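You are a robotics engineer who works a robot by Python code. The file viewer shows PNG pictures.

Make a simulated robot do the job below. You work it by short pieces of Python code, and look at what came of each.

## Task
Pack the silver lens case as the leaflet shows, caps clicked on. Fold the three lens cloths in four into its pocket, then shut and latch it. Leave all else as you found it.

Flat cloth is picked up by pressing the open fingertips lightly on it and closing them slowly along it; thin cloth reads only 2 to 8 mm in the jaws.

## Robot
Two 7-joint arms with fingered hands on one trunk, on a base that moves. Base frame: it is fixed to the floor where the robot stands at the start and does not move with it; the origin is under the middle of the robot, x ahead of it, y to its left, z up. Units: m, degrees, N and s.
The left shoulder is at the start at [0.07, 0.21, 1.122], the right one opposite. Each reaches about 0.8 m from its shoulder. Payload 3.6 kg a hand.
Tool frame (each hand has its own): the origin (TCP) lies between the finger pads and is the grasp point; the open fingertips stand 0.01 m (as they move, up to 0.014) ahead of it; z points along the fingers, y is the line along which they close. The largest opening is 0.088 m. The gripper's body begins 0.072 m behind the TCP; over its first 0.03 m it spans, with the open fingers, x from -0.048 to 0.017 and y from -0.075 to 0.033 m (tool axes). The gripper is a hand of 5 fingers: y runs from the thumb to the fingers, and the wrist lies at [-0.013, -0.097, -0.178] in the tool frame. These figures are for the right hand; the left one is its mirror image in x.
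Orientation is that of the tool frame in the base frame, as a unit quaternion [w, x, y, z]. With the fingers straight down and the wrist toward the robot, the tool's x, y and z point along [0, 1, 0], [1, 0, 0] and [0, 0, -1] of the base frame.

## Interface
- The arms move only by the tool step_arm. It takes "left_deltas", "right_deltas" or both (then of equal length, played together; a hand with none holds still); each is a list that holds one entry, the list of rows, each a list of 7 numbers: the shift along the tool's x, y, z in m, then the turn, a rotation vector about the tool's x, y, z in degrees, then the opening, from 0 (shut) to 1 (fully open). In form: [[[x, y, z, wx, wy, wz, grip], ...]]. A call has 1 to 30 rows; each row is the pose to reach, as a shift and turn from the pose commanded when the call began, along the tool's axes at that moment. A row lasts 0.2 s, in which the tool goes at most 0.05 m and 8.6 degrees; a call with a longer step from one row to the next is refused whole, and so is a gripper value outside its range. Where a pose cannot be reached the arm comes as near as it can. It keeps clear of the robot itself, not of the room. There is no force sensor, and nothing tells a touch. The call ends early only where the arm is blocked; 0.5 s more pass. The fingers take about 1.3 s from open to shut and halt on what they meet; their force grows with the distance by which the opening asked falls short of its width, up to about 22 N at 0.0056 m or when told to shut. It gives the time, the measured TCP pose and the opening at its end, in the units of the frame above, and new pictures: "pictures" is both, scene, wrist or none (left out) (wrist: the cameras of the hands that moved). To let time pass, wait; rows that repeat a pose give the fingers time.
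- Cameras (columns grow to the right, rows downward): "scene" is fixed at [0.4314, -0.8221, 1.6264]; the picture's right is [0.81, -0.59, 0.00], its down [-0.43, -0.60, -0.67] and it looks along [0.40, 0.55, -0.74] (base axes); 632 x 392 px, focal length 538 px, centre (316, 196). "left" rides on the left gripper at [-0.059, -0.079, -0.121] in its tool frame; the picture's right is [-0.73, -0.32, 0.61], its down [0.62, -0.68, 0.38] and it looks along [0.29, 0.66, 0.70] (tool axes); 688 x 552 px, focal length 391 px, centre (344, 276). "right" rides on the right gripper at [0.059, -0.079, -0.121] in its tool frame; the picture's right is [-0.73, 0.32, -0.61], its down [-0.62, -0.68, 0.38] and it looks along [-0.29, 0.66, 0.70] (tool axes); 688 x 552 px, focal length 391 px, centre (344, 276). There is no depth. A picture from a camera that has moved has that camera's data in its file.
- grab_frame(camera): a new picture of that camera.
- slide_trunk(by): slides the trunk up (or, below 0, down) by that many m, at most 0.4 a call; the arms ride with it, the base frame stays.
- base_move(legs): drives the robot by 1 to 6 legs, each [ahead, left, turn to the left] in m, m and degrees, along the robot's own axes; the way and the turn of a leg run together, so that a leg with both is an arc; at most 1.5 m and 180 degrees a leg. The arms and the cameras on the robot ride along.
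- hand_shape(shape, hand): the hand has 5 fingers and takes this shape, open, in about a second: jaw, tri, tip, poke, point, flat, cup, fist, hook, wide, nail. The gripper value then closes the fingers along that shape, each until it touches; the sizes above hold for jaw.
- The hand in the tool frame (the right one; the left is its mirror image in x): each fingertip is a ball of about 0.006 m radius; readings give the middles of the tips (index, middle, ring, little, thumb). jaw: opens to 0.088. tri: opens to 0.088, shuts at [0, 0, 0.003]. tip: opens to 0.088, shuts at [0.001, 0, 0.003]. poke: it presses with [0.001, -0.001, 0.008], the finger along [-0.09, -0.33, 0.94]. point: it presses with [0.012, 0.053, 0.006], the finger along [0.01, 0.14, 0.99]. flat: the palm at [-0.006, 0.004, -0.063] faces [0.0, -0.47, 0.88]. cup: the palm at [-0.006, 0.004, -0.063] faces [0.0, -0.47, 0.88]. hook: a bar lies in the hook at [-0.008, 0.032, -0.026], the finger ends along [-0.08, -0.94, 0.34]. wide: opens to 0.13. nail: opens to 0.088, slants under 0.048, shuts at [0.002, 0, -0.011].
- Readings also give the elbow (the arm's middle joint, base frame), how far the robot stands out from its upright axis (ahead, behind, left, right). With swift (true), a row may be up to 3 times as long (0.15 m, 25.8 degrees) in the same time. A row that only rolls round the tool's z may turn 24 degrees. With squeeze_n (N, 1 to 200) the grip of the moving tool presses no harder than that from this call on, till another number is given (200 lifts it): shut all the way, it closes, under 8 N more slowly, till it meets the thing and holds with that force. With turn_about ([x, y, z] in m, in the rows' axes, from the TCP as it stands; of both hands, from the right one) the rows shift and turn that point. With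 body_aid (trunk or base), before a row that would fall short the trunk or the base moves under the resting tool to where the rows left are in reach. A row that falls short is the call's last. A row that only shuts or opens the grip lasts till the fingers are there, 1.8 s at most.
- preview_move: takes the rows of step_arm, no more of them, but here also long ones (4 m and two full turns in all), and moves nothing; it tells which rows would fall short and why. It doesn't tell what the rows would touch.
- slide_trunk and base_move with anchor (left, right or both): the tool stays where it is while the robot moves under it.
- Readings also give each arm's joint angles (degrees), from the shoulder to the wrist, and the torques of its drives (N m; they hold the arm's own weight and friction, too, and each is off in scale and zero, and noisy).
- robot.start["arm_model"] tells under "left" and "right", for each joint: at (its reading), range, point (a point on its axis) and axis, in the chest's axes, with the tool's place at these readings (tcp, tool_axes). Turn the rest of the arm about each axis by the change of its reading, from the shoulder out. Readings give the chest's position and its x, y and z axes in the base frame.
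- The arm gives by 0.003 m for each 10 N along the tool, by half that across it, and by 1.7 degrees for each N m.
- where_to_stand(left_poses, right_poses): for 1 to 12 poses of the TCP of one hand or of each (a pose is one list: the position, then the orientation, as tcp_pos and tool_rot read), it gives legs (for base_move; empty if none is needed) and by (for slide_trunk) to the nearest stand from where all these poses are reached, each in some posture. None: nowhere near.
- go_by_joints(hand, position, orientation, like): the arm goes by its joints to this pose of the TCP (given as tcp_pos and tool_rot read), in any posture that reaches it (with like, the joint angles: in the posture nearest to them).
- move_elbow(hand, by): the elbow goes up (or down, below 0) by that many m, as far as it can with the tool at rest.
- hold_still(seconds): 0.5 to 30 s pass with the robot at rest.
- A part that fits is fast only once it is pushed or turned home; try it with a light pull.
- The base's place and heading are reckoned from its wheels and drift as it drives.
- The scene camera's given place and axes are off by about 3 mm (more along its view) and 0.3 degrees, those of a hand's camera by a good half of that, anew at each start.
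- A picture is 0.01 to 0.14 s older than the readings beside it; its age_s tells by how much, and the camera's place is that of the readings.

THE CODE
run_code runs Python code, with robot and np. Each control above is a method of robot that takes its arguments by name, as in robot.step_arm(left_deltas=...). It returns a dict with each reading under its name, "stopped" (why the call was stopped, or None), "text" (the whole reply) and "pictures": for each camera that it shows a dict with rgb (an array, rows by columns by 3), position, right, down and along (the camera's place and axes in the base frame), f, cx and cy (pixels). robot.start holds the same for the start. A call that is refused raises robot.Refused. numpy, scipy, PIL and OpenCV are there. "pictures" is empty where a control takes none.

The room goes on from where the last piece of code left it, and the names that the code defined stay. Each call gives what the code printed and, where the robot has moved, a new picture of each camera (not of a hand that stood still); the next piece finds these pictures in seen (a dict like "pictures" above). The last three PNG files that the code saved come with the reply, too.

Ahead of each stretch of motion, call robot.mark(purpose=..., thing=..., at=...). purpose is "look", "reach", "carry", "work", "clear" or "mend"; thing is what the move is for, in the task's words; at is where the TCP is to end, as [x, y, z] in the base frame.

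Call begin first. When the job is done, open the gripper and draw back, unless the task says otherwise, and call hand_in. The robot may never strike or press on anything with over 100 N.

Request:
begin()

```text
The code runs in /workdir/runs/start0.
time_s: 0.0
left_tcp_pos: [0.5636, -0.1031, 1.1253]
left_tool_rot: [0.0, 0.707, 0.707, 0.0]
left_opening: 0.0876
left_shape: jaw
left_fingertips: [[-0.0047, 0.0487, 0.002], [0.0092, 0.05, 0.003], [0.0234, 0.0508, -0.0002], [0.0366, 0.0469, -0.0159], [-0.0002, -0.05, 0.0018]]
left_joint angles: [119.6, -1.5, -97.1, 68.6, -94.5, 80.9, -109.0]
left_joint torques: [17.57, 2.75, 4.16, -2.09, -0.52, -0.58, 0.02]
left_elbow: [0.338, 0.173, 1.27]
right_tcp_pos: [0.39, -0.4137, 0.958]
right_tool_rot: [-0.003, 0.709, 0.705, 0.002]
right_opening: 0.0876
right_shape: jaw
right_fingertips: [[0.0051, 0.0484, 0.0022], [-0.0094, 0.0497, 0.0027], [-0.023, 0.0493, 0.0008], [-0.0355, 0.0483, -0.0158], [-0.0002, -0.0499, 0.0012]]
right_joint angles: [-1.4, 143.6, -36.1, 129.5, 49.5, -0.5, 81.4]
right_joint torques: [5.45, 8.42, 3.41, -2.65, 0.05, 0.16, -0.05]
right_elbow: [0.099, -0.406, 1.358]
trunk travel left (down, up): [-0.658, 0.282]
robot x, y, heading: [0.0003, 0.0037, 0.0]
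stands out: [0.63, 0.27, 0.27, 0.49]
chest position: [0.0027, -0.0019, 1.122]
chest axes: [[1.0, 0.0, -0.0024], [0.0, 1.0, 0.0016], [0.0024, -0.0016, 1.0]]
at 0 s; pictures: scene, right, left
```

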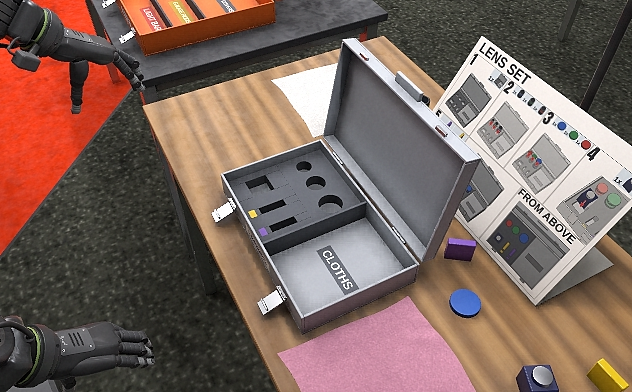

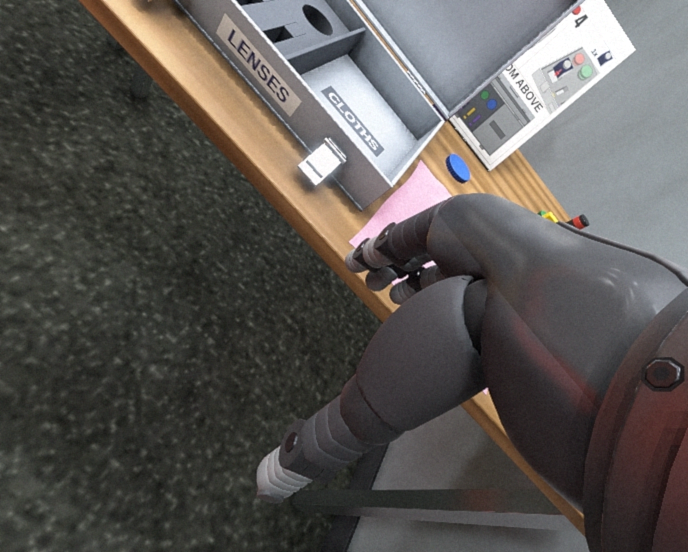

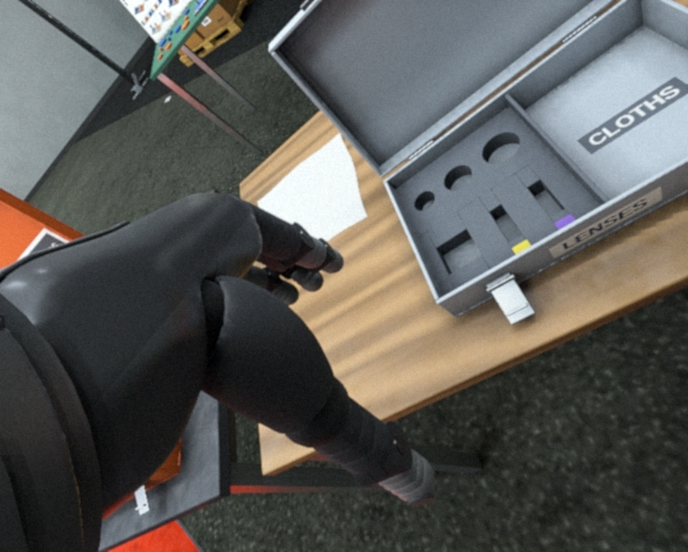

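```python
from PIL import Image
import os, json
print(os.getcwd(), os.listdir('.'))
print(robot.start.keys())
P=robot.start['pictures']
for k,v in P.items():
    print(k,{a:(b if a!='rgb' else b.shape) for a,b in v.items()})
def crop(p,box,s,name):
    im=Image.fromarray(p['rgb'] if isinstance(p,dict) else p).crop(box)
    im=im.resize((int(im.width*s),int(im.height*s)),Image.LANCZOS); im.save(name)
crop(P['scene'],(420,20,632,320),4.5,'a.png')
crop(P['scene'],(0,0,632,392),2.4,'b.png')
crop(P['right'],(420,0,688,250),4,'c.png')
print(robot.start['arm_model'])
```

```text
/workdir/runs/start0 ['now.json', '.link', '.new', '.mark', '.shown', 'printed.txt', 'pics']
dict_keys(['stopped', 'text', 'time_s', 'left_tcp_pos', 'left_tool_rot', 'left_opening', 'left_shape', 'left_fingertips', 'left_joint angles', 'left_joint torques', 'left_elbow', 'right_tcp_pos', 'right_tool_rot', 'right_opening', 'right_shape', 'right_fingertips', 'right_joint angles', 'right_joint torques', 'right_elbow', 'trunk travel left (down, up)', 'robot x, y, heading', 'stands out', 'chest position', 'chest axes', 'pictures', 'arm_model'])
scene {'position': array([ 0.4314, -0.8221,  1.6264]), 'right': array([ 0.8096, -0.587 ,  0.    ]), 'down': array([-0.4337, -0.598 , -0.674 ]), 'along': array([ 0.3957,  0.5456, -0.7387]), 'f': 538.5, 'cx': 316.0, 'cy': 196.0, 'age_s': 0.031, 'rgb': (392, 632, 3)}
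right {'position': array([ 0.3116, -0.3551,  1.0793]), 'right': array([ 0.3215, -0.7309,  0.602 ]), 'down': array([-0.6844, -0.6187, -0.3856]), 'along': array([ 0.6543, -0.288 , -0.6993]), 'f': 391.0, 'cx': 344.0, 'cy': 276.0, 'age_s': 0.043, 'rgb': (552, 688, 3)}
left {'position': array([ 0.484 , -0.163 ,  1.2456]), 'right': array([-0.3232, -0.7262, -0.6067]), 'down': array([-0.6829,  0.6229, -0.3817]), 'along': array([ 0.655 ,  0.291 , -0.6973]), 'f': 391.0, 'cx': 344.0, 'cy': 276.0, 'age_s': 0.032, 'rgb': (552, 688, 3)}
{'left': {'at': [119.59, -1.49, -97.1, 68.61, -94.52, 80.86, -109.02], 'range': [[-66.0, 170.0], [-23.0, 147.0], [-147.0, 147.0], [2.0, 144.0], [-164.0, 164.0], [-81.0, 81.0], [-172.0, 172.0]], 'point': [[0.0673, 0.1442, 0.0001], [0.0673, 0.2121, 0.0], [0.1472, 0.2098, 0.0456], [0.3348, 0.1755, 0.1486], [0.3908, 0.0984, 0.1698], [0.4606, -0.0864, 0.1838], [0.4939, -0.0864, 0.14]], 'axis': [[0.0, -1.0, 0.0016], [-0.4959, 0.0014, 0.8684], [-0.8681, 0.0252, -0.4957], [0.4949, 0.1222, -0.8603], [-0.3528, 0.933, -0.0704], [0.7526, 0.3277, 0.5711], [-0.6049, 0.0016, 0.7963]], 'slides': [False, False, False, False, False, False, False], 'tcp': [0.5582, -0.0993, 0.0064], 'tool_axes': [[-0.0005, 1.0, -0.0025], [1.0, 0.0005, 0.0039], [0.0039, -0.0025, -1.0]]}, 'right': {'at': [-1.42, 143.59, -36.13, 129.46, 49.55, -0.55, 81.38], 'range': [[-66.0, 170.0], [-23.0, 147.0], [-147.0, 147.0], [2.0, 144.0], [-164.0, 164.0], [-81.0, 81.0], [-172.0, 172.0]], 'point': [[0.0673, -0.1405, 0.0005], [0.0673, -0.2084, 0.0007], [0.069, -0.2629, 0.0748], [0.0962, -0.404, 0.2371], [0.1678, -0.4252, 0.1743], [0.2878, -0.4233, 0.0167], [0.3211, -0.4233, -0.0271]], 'axis': [[0.0, -1.0, 0.0016], [-0.9997, 0.0, 0.0224], [0.0181, -0.5922, 0.8056], [0.6002, 0.6508, 0.465], [0.6059, 0.0095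, -0.7955], [0.7867, -0.1555, 0.5974], [0.6048, 0.0001, -0.7964]], 'slides': [False, False, False, False, False, False, False], 'tcp': [0.3854, -0.4105, -0.1607], 'tool_axes': [[0.0045, 1.0, 0.0035], [1.0, -0.0045, 0.0037], [0.0037, 0.0035, -1.0]]}}
at 0 s; pictures: a.png, b.png, c.png
```

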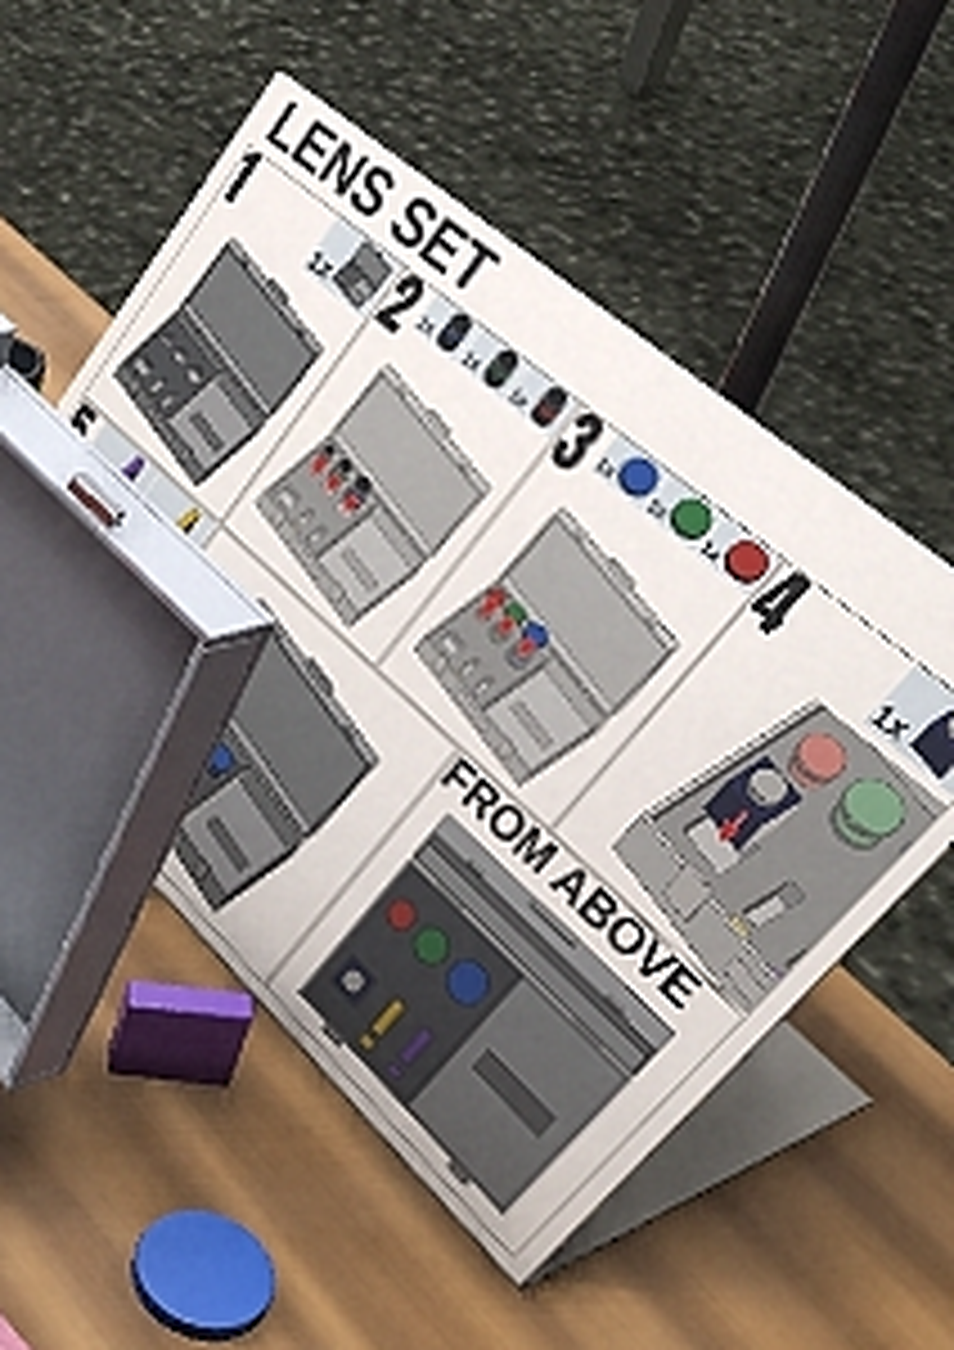

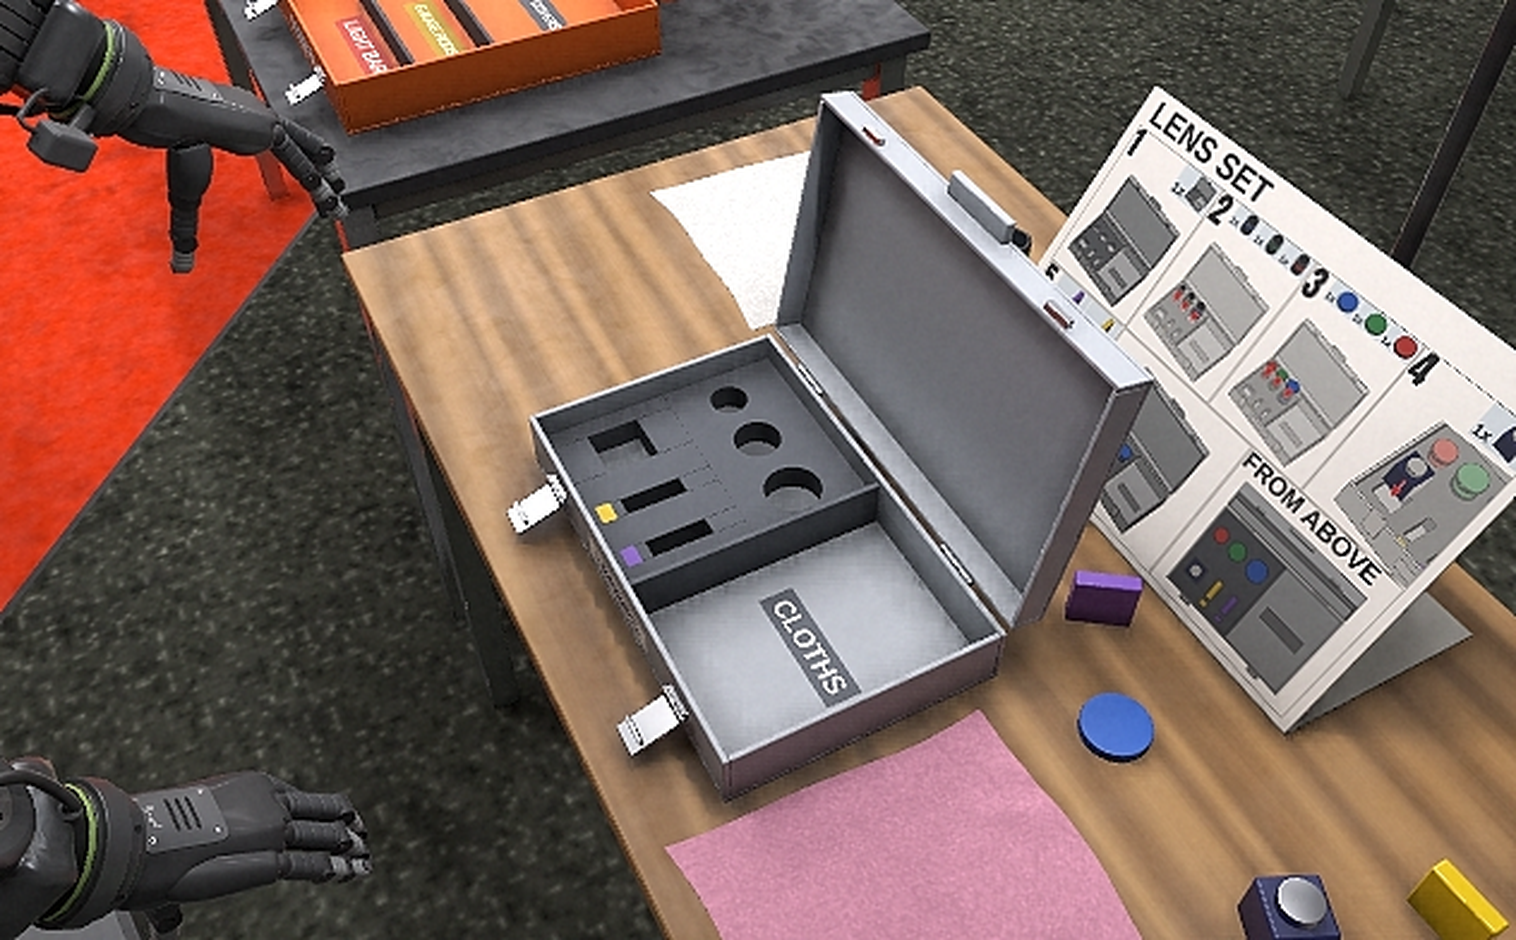

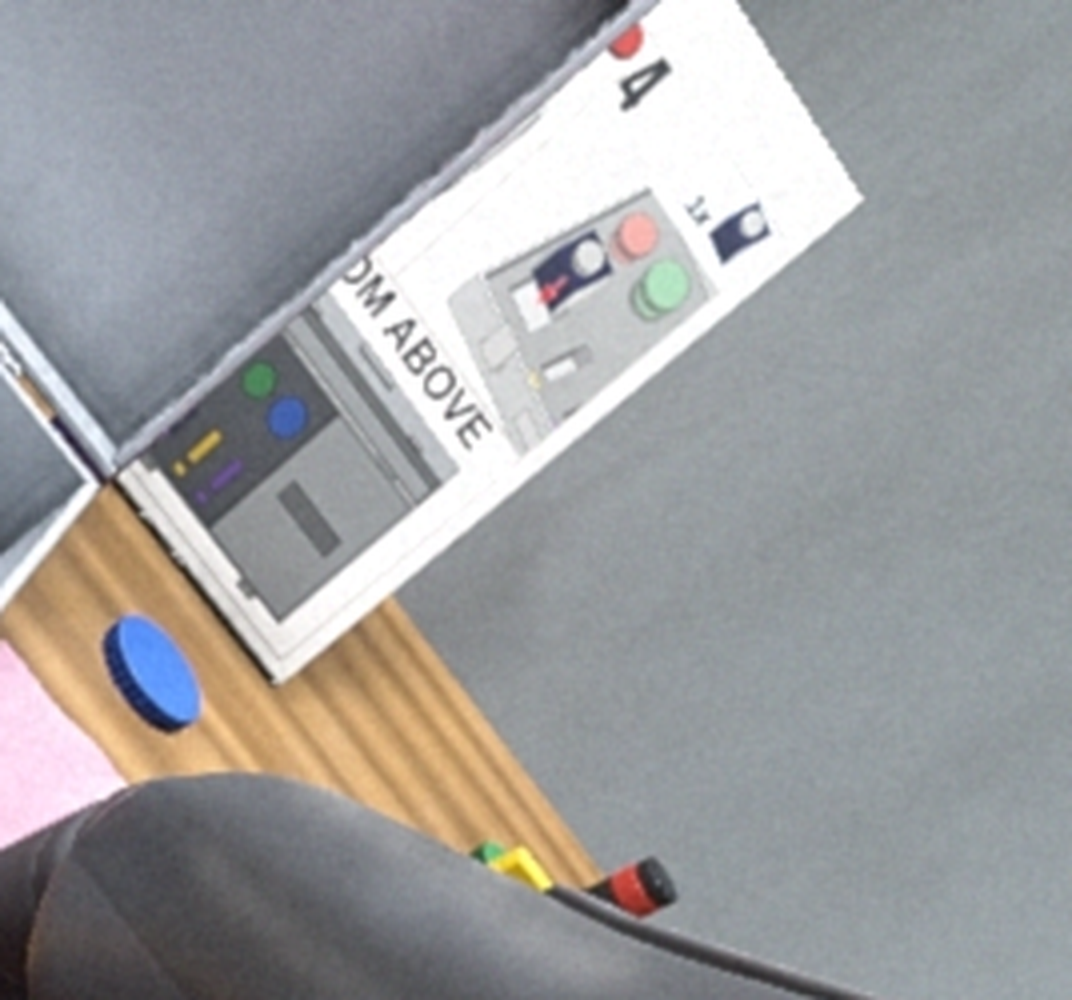

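```python
import cv2
from scipy.spatial.transform import Rotation as Rot
np.set_printoptions(precision=4,suppress=True,linewidth=150)
def ray(p,u,v):
    d=np.array(p['along'])+np.array(p['right'])*(u-p['cx'])/p['f']+np.array(p['down'])*(v-p['cy'])/p['f']
    return np.array(p['position']),d/np.linalg.norm(d)
def onz(p,u,v,z):
    o,d=ray(p,u,v); return o+d*(z-o[2])/d[2]
def proj(p,X):
    X=np.asarray(X,float)-p['position']
    z=X@p['along']
    return np.stack([p['cx']+p['f']*(X@p['right'])/z,p['cy']+p['f']*(X@p['down'])/z],-1)
def tri(*obs):
    A=np.zeros((3,3));b=np.zeros(3);rs=[]
    for p,u,v in obs:
        o,d=ray(p,u,v);M=np.eye(3)-np.outer(d,d);A+=M;b+=M@o;rs.append((o,M))
    X=np.linalg.solve(A,b)
    return X,[round(float(np.linalg.norm(M@(X-o))),4) for o,M in rs]
from PIL import ImageDraw
def zoom(p,box,s,name,step=10,pts=None):
    im=Image.fromarray(p['rgb']).crop(box)
    im=im.resize((int(im.width*s),int(im.height*s)),Image.BICUBIC)
    d=ImageDraw.Draw(im)
    if step:
      for u in range((box[0]//step+1)*step,box[2],step):
        x=(u-box[0]+0.5)*s; d.line([x,0,x,6],fill=(255,255,0)); 
        if u%(2*step)==0: d.text((x-8,8),str(u),fill=(255,255,0))
      for v in range((box[1]//step+1)*step,box[3],step):
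        y=(v-box[1]+0.5)*s; d.line([0,y,6,y],fill=(255,255,0)); 
        if v%(2*step)==0: d.text((8,y-5),str(v),fill=(255,255,0))
    if pts is not None:
        for u,v in proj(p,np.array(pts).reshape(-1,3)):
            x=(u-box[0]+0.5)*s;y=(v-box[1]+0.5)*s
            d.line([x-4,y,x+4,y],fill=(0,255,0));d.line([x,y-4,x,y+4],fill=(0,255,0))
    im.save(name)
def ortho(p,z,xr,yr,res,name=None,grid=0.05,pts=None):
    # picture: up=+x, left=+y
    xs=np.arange(xr[1],xr[0],-res);ys=np.arange(yr[1],yr[0],-res)
    X,Y=np.meshgrid(xs,ys,indexing='ij')
    W=np.stack([X,Y,np.full_like(X,z)],-1)
    uv=proj(p,W).astype(np.float32)
    dep=(W-p['position'])@p['along']; uv[dep<0.01]=-1
    im=cv2.remap(p['rgb'],uv[...,0],uv[...,1],cv2.INTER_CUBIC)
    if name:
        I=Image.fromarray(im);d=ImageDraw.Draw(I,'RGBA')
        if grid:
          for x in np.arange(np.ceil(xr[0]/grid)*grid,xr[1],grid):
            r=(xr[1]-x)/res;d.line([0,r,I.width,r],fill=(0,255,255,70));d.text((2,r),'%.3f'%x,fill=(255,255,0))
          for y in np.arange(np.ceil(yr[0]/grid)*grid,yr[1],grid):
            c=(yr[1]-y)/res;d.line([c,0,c,I.height],fill=(0,255,255,70));d.text((c,2),'%.3f'%y,fill=(255,255,0))
        if pts is not None:
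            for q in pts:
                r=(xr[1]-q[0])/res;c=(yr[1]-q[1])/res
                d.line([c-5,r,c+5,r],fill=(0,255,0));d.line([c,r-5,c,r+5],fill=(0,255,0))
        I.save(name)
    return im
S0,R0,L0=P['scene'],P['right'],P['left']
zoom(S0,(190,120,450,350),5,'a.png')
zoom(L0,(360,60,688,340),4,'b.png')
zoom(R0,(180,0,500,260),4,'c.png')
```

```text
at 0 s; pictures: a.png, b.png, c.png
```

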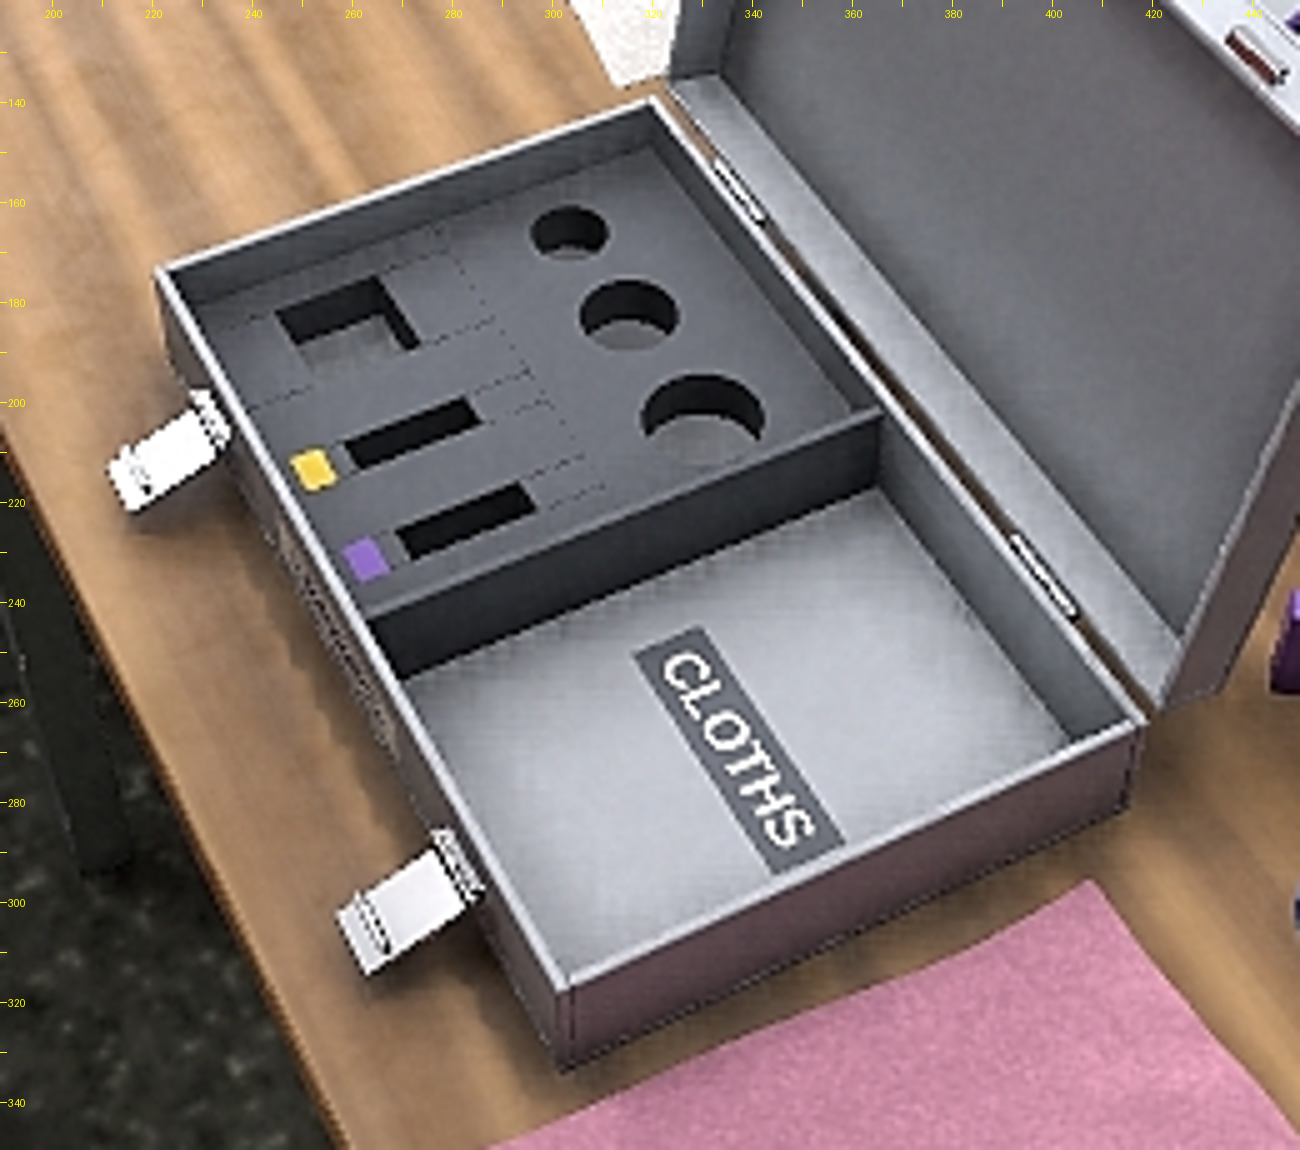

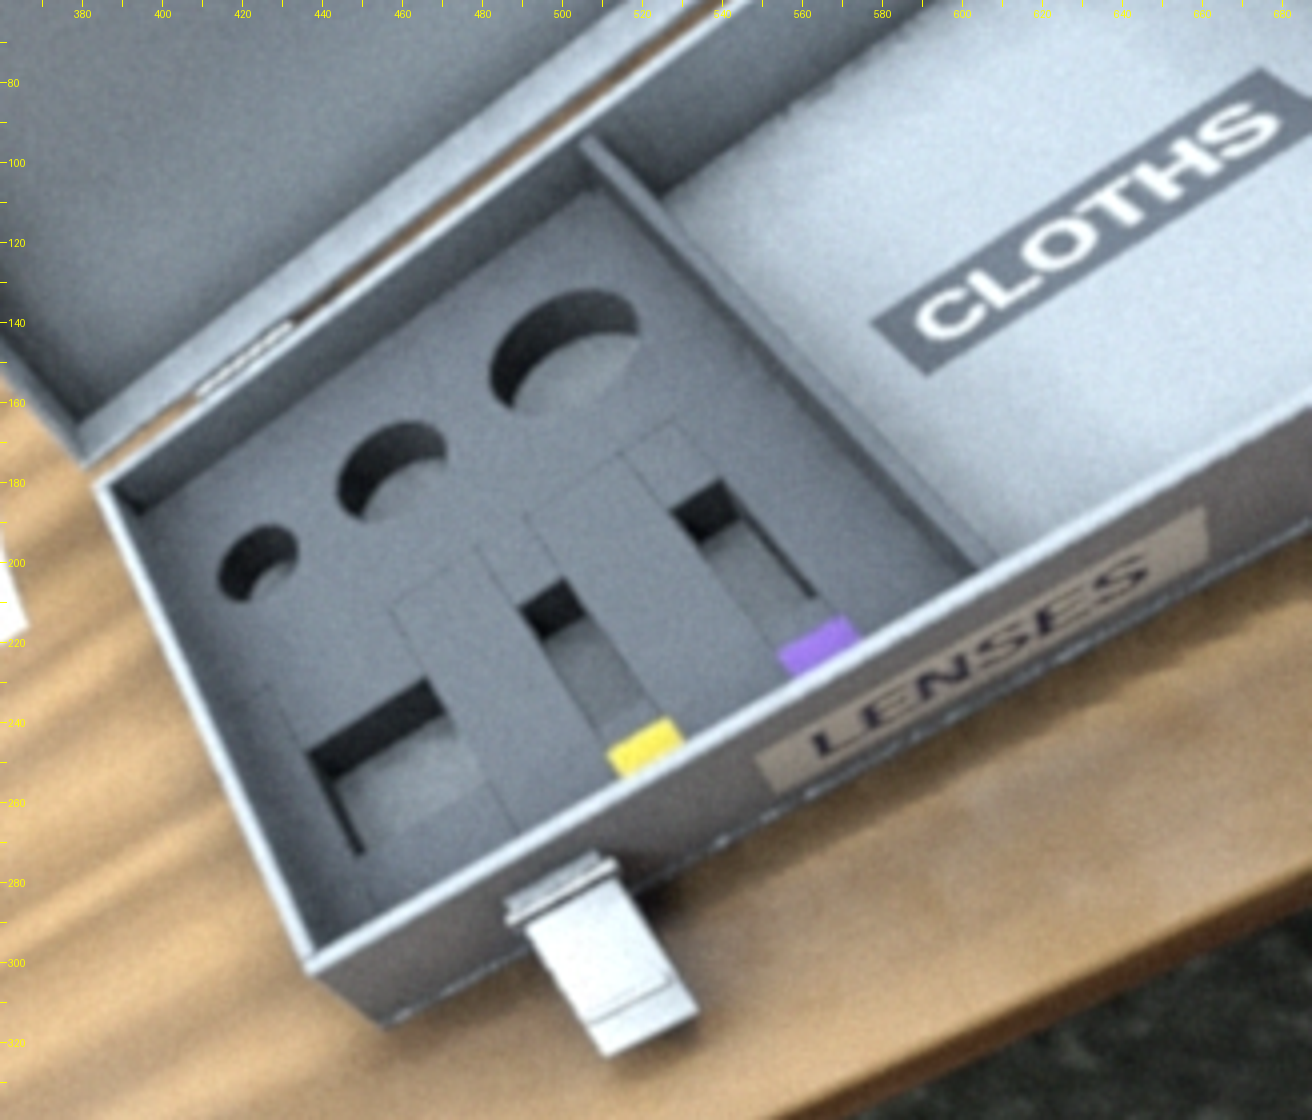

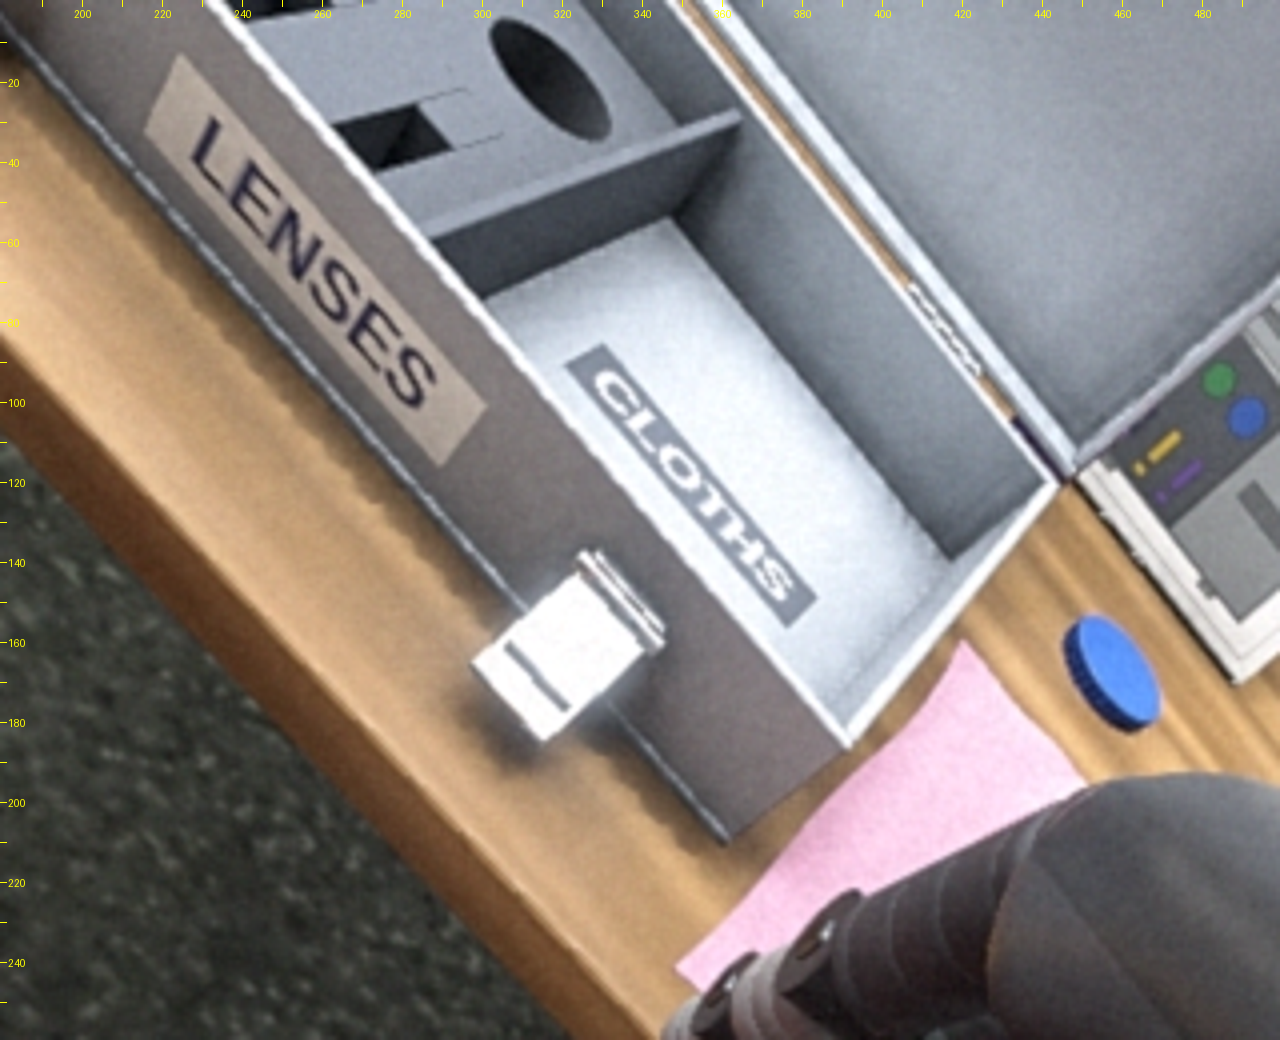

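```python
def a(x,y): return (S0,190+x/5-.5,120+y/5-.5)
def b(x,y): return (L0,360+x/4-.5,60+y/4-.5)
def c(x,y): return (R0,180+x/4-.5,y/4-.5)
print('FL top',tri(a(155,271),b(309,975)))
print('BL top',tri(a(655,95),b(93,485)))
print('FR top',tri(a(566,990),c(850,749)))
print('BR top',tri(a(1147,718),c(1060,483)))
print('FR bot',tri(a(566,1074),c(727,844)))
print('cloth corner',tri(a(1090,878),c(963,638)))
print('label',tri(a(633,652),b(925,378),c(565,365)),tri(a(700,626),b(870,323),c(605,343)))
print('holes',tri(a(570,232),b(258,563)),tri(a(629,314),b(392,471)),tri(a(703,418),b(564,352),c(550,80)))
print('sq',tri(a(377,275),b(305,753)),tri(a(421,346),b(428,678)))
print('y slot',tri(a(467,397),b(517,610)),tri(a(483,422),b(566,577)))
print('p slot',tri(a(520,483),b(670,513),c(415,103)),tri(a(538,509),b(722,479),c(452,150)))
print('latchL',tri(a(106,469),b(606,1057)),tri(a(133,513),b(700,1014)))
print('latchR',tri(a(336,917),c(470,663)),tri(a(370,977),c(541,743)))
print('blue',tri((S0,465,302.5),c(1117,668)))
```

```text
FL top (array([ 0.7243, -0.0896,  0.8539]), [0.0006, 0.0006])
BL top (array([ 0.9501, -0.123 ,  0.8543]), [0.0009, 0.0009])
FR top (array([ 0.6718, -0.4541,  0.8527]), [0.0014, 0.0014])
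BR top (array([ 0.8963, -0.4867,  0.854 ]), [0.0016, 0.0016])
FR bot (array([ 0.6706, -0.4542,  0.8007]), [0.0002, 0.0002])
cloth corner (array([ 0.8649, -0.5015,  0.8001]), [0.0011, 0.0011])
label (array([ 0.7892, -0.3293,  0.8051]), [0.0019, 0.0008, 0.0018]) (array([ 0.8175, -0.3338,  0.8048]), [0.0015, 0.0006, 0.0015])
holes (array([ 0.8855, -0.1506,  0.831 ]), [0.0011, 0.0011]) (array([ 0.8774, -0.2039,  0.8307]), [0.0013, 0.0013]) (array([ 0.8684, -0.2673,  0.8291]), [0.0021, 0.0007, 0.0015])
sq (array([ 0.8062, -0.1241,  0.8308]), [0.001, 0.001]) (array([ 0.7991, -0.1683,  0.8303]), [0.0011, 0.0011])
y slot (array([ 0.7993, -0.2014,  0.8288]), [0.0012, 0.0012]) (array([ 0.796 , -0.2179,  0.8309]), [0.0013, 0.0013])
p slot (array([ 0.7914, -0.2516,  0.8288]), [0.0014, 0.0009, 0.0013]) (array([ 0.7891, -0.2674,  0.8288]), [0.0022, 0.0007, 0.0017])
latchL (array([ 0.6696, -0.1386,  0.8159]), [0.0001, 0.0001]) (array([ 0.6665, -0.1645,  0.8148]), [0.0011, 0.0011])
latchR (array([ 0.6365, -0.3648,  0.8138]), [0.0004, 0.0004]) (array([ 0.6336, -0.3912,  0.8127]), [0.0007, 0.0007])
blue (array([ 0.9341, -0.5728,  0.805 ]), [0.0003, 0.0003])
at 0 s; pictures: none, as the robot has not moved
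```

```python
ortho(S0,0.80,(0.5,1.35),(-1.0,0.4),0.001,'a.png',0.1)
ortho(L0,0.80,(0.5,1.35),(-0.6,0.6),0.001,'b.png',0.1)
ortho(R0,0.80,(0.4,1.35),(-1.4,0.0),0.001,'c.png',0.1)
```

```text
at 0 s; pictures: a.png, b.png, c.png
```

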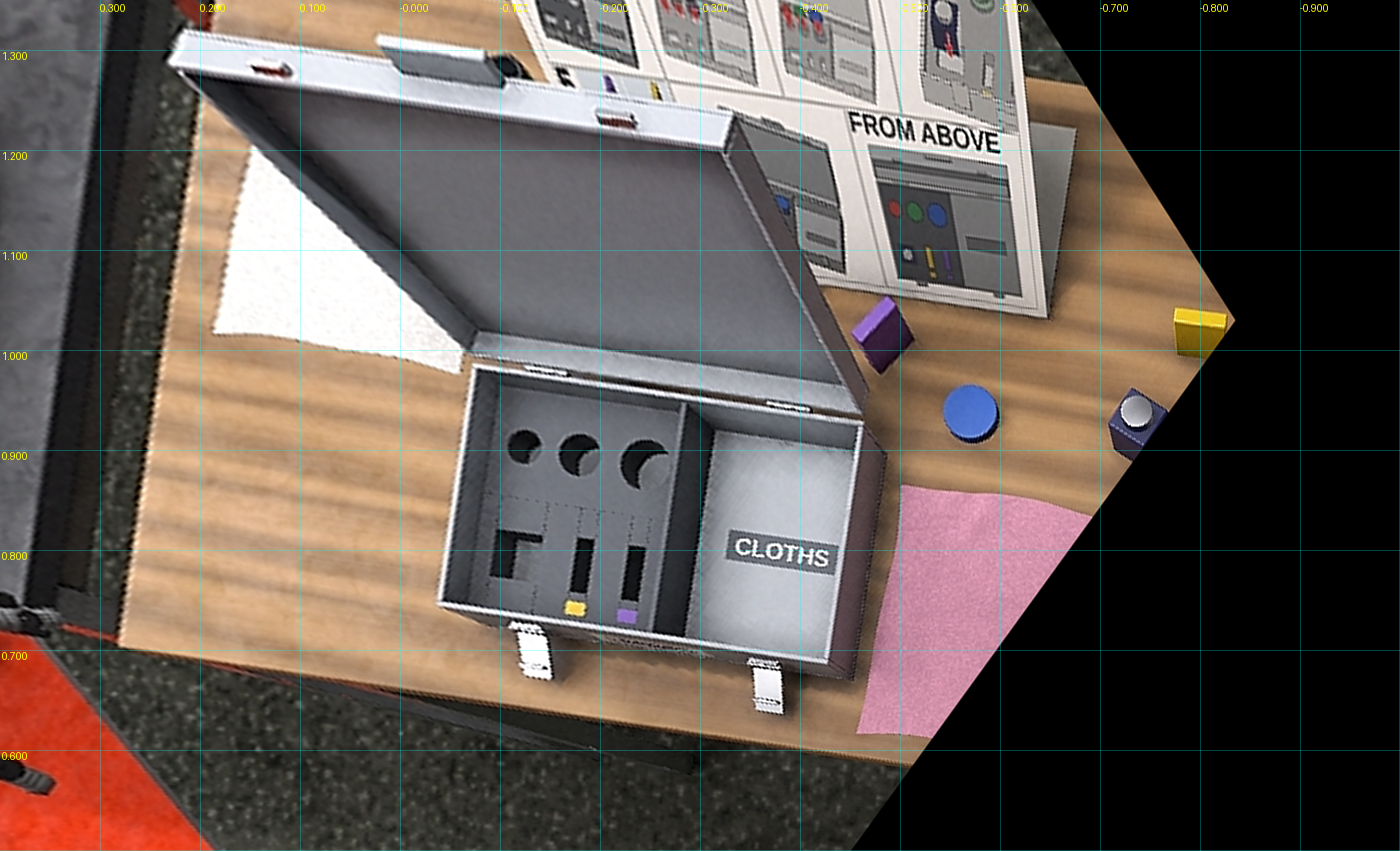

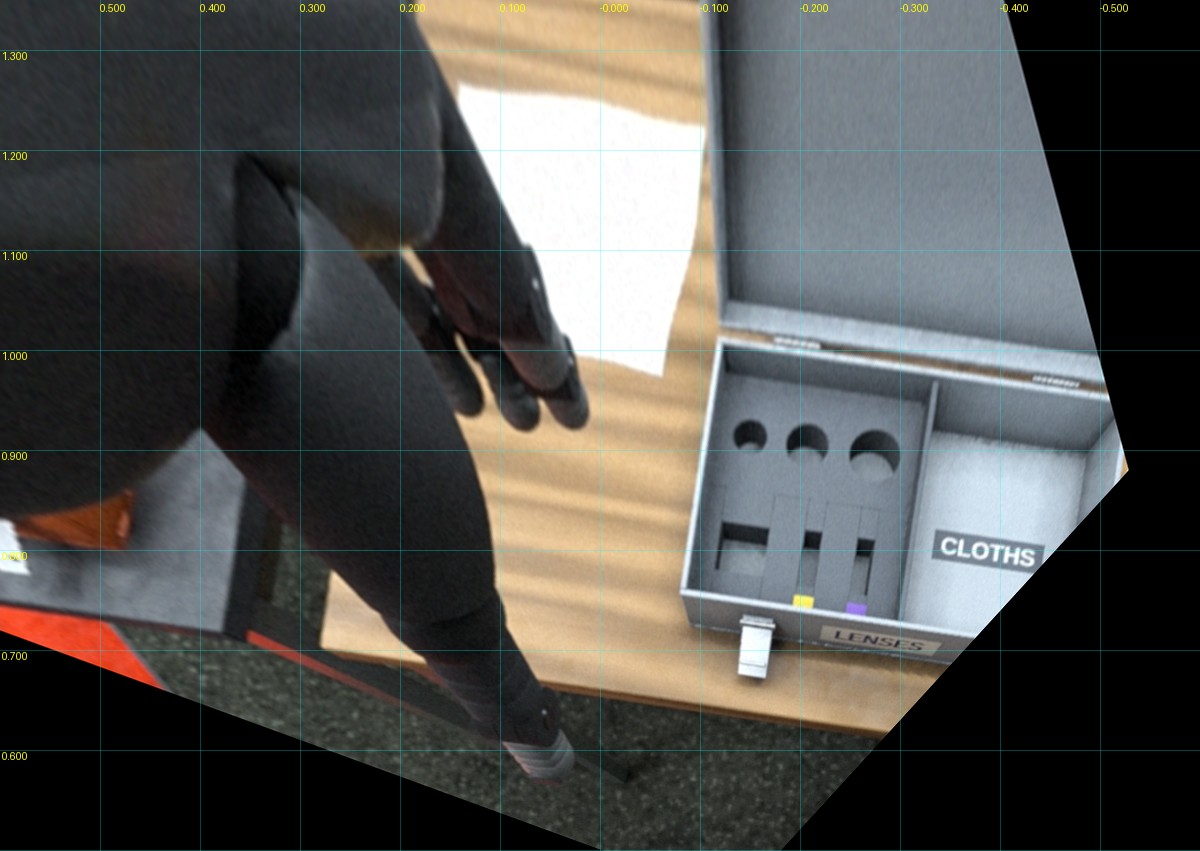

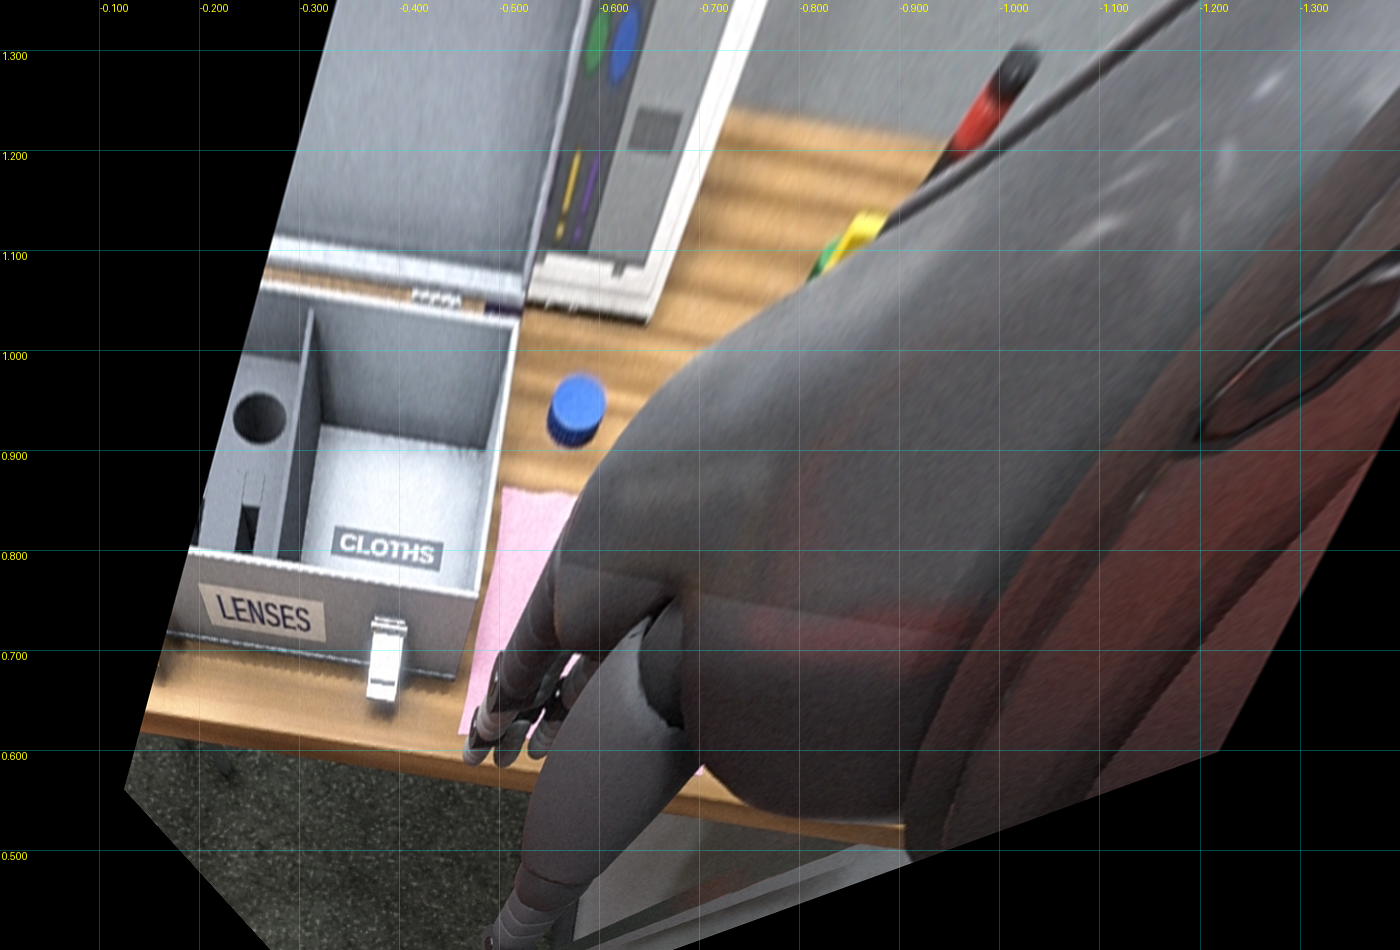

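```python
zoom(S0,(380,50,480,150),10,'a.png')
zoom(L0,(0,0,688,552),2,'b.png',20)
zoom(R0,(0,0,688,552),2,'c.png',20)
TH=np.radians(-8.25)
RT=Rot.from_euler('z',TH).as_matrix()
def toT(X): return np.asarray(X,float)@RT
def fromT(X): return np.asarray(X,float)@RT.T
for z in (0.8,0.83,0.86,0.88): print(z,toT(onz(S0,426,100,z)))
```

```text
0.8 [1.2869 0.0745 0.8   ]
0.83 [1.26   0.0445 0.83  ]
0.86 [1.2331 0.0145 0.86  ]
0.88 [ 1.2151 -0.0055  0.88  ]
at 0 s; pictures: a.png, b.png, c.png
```

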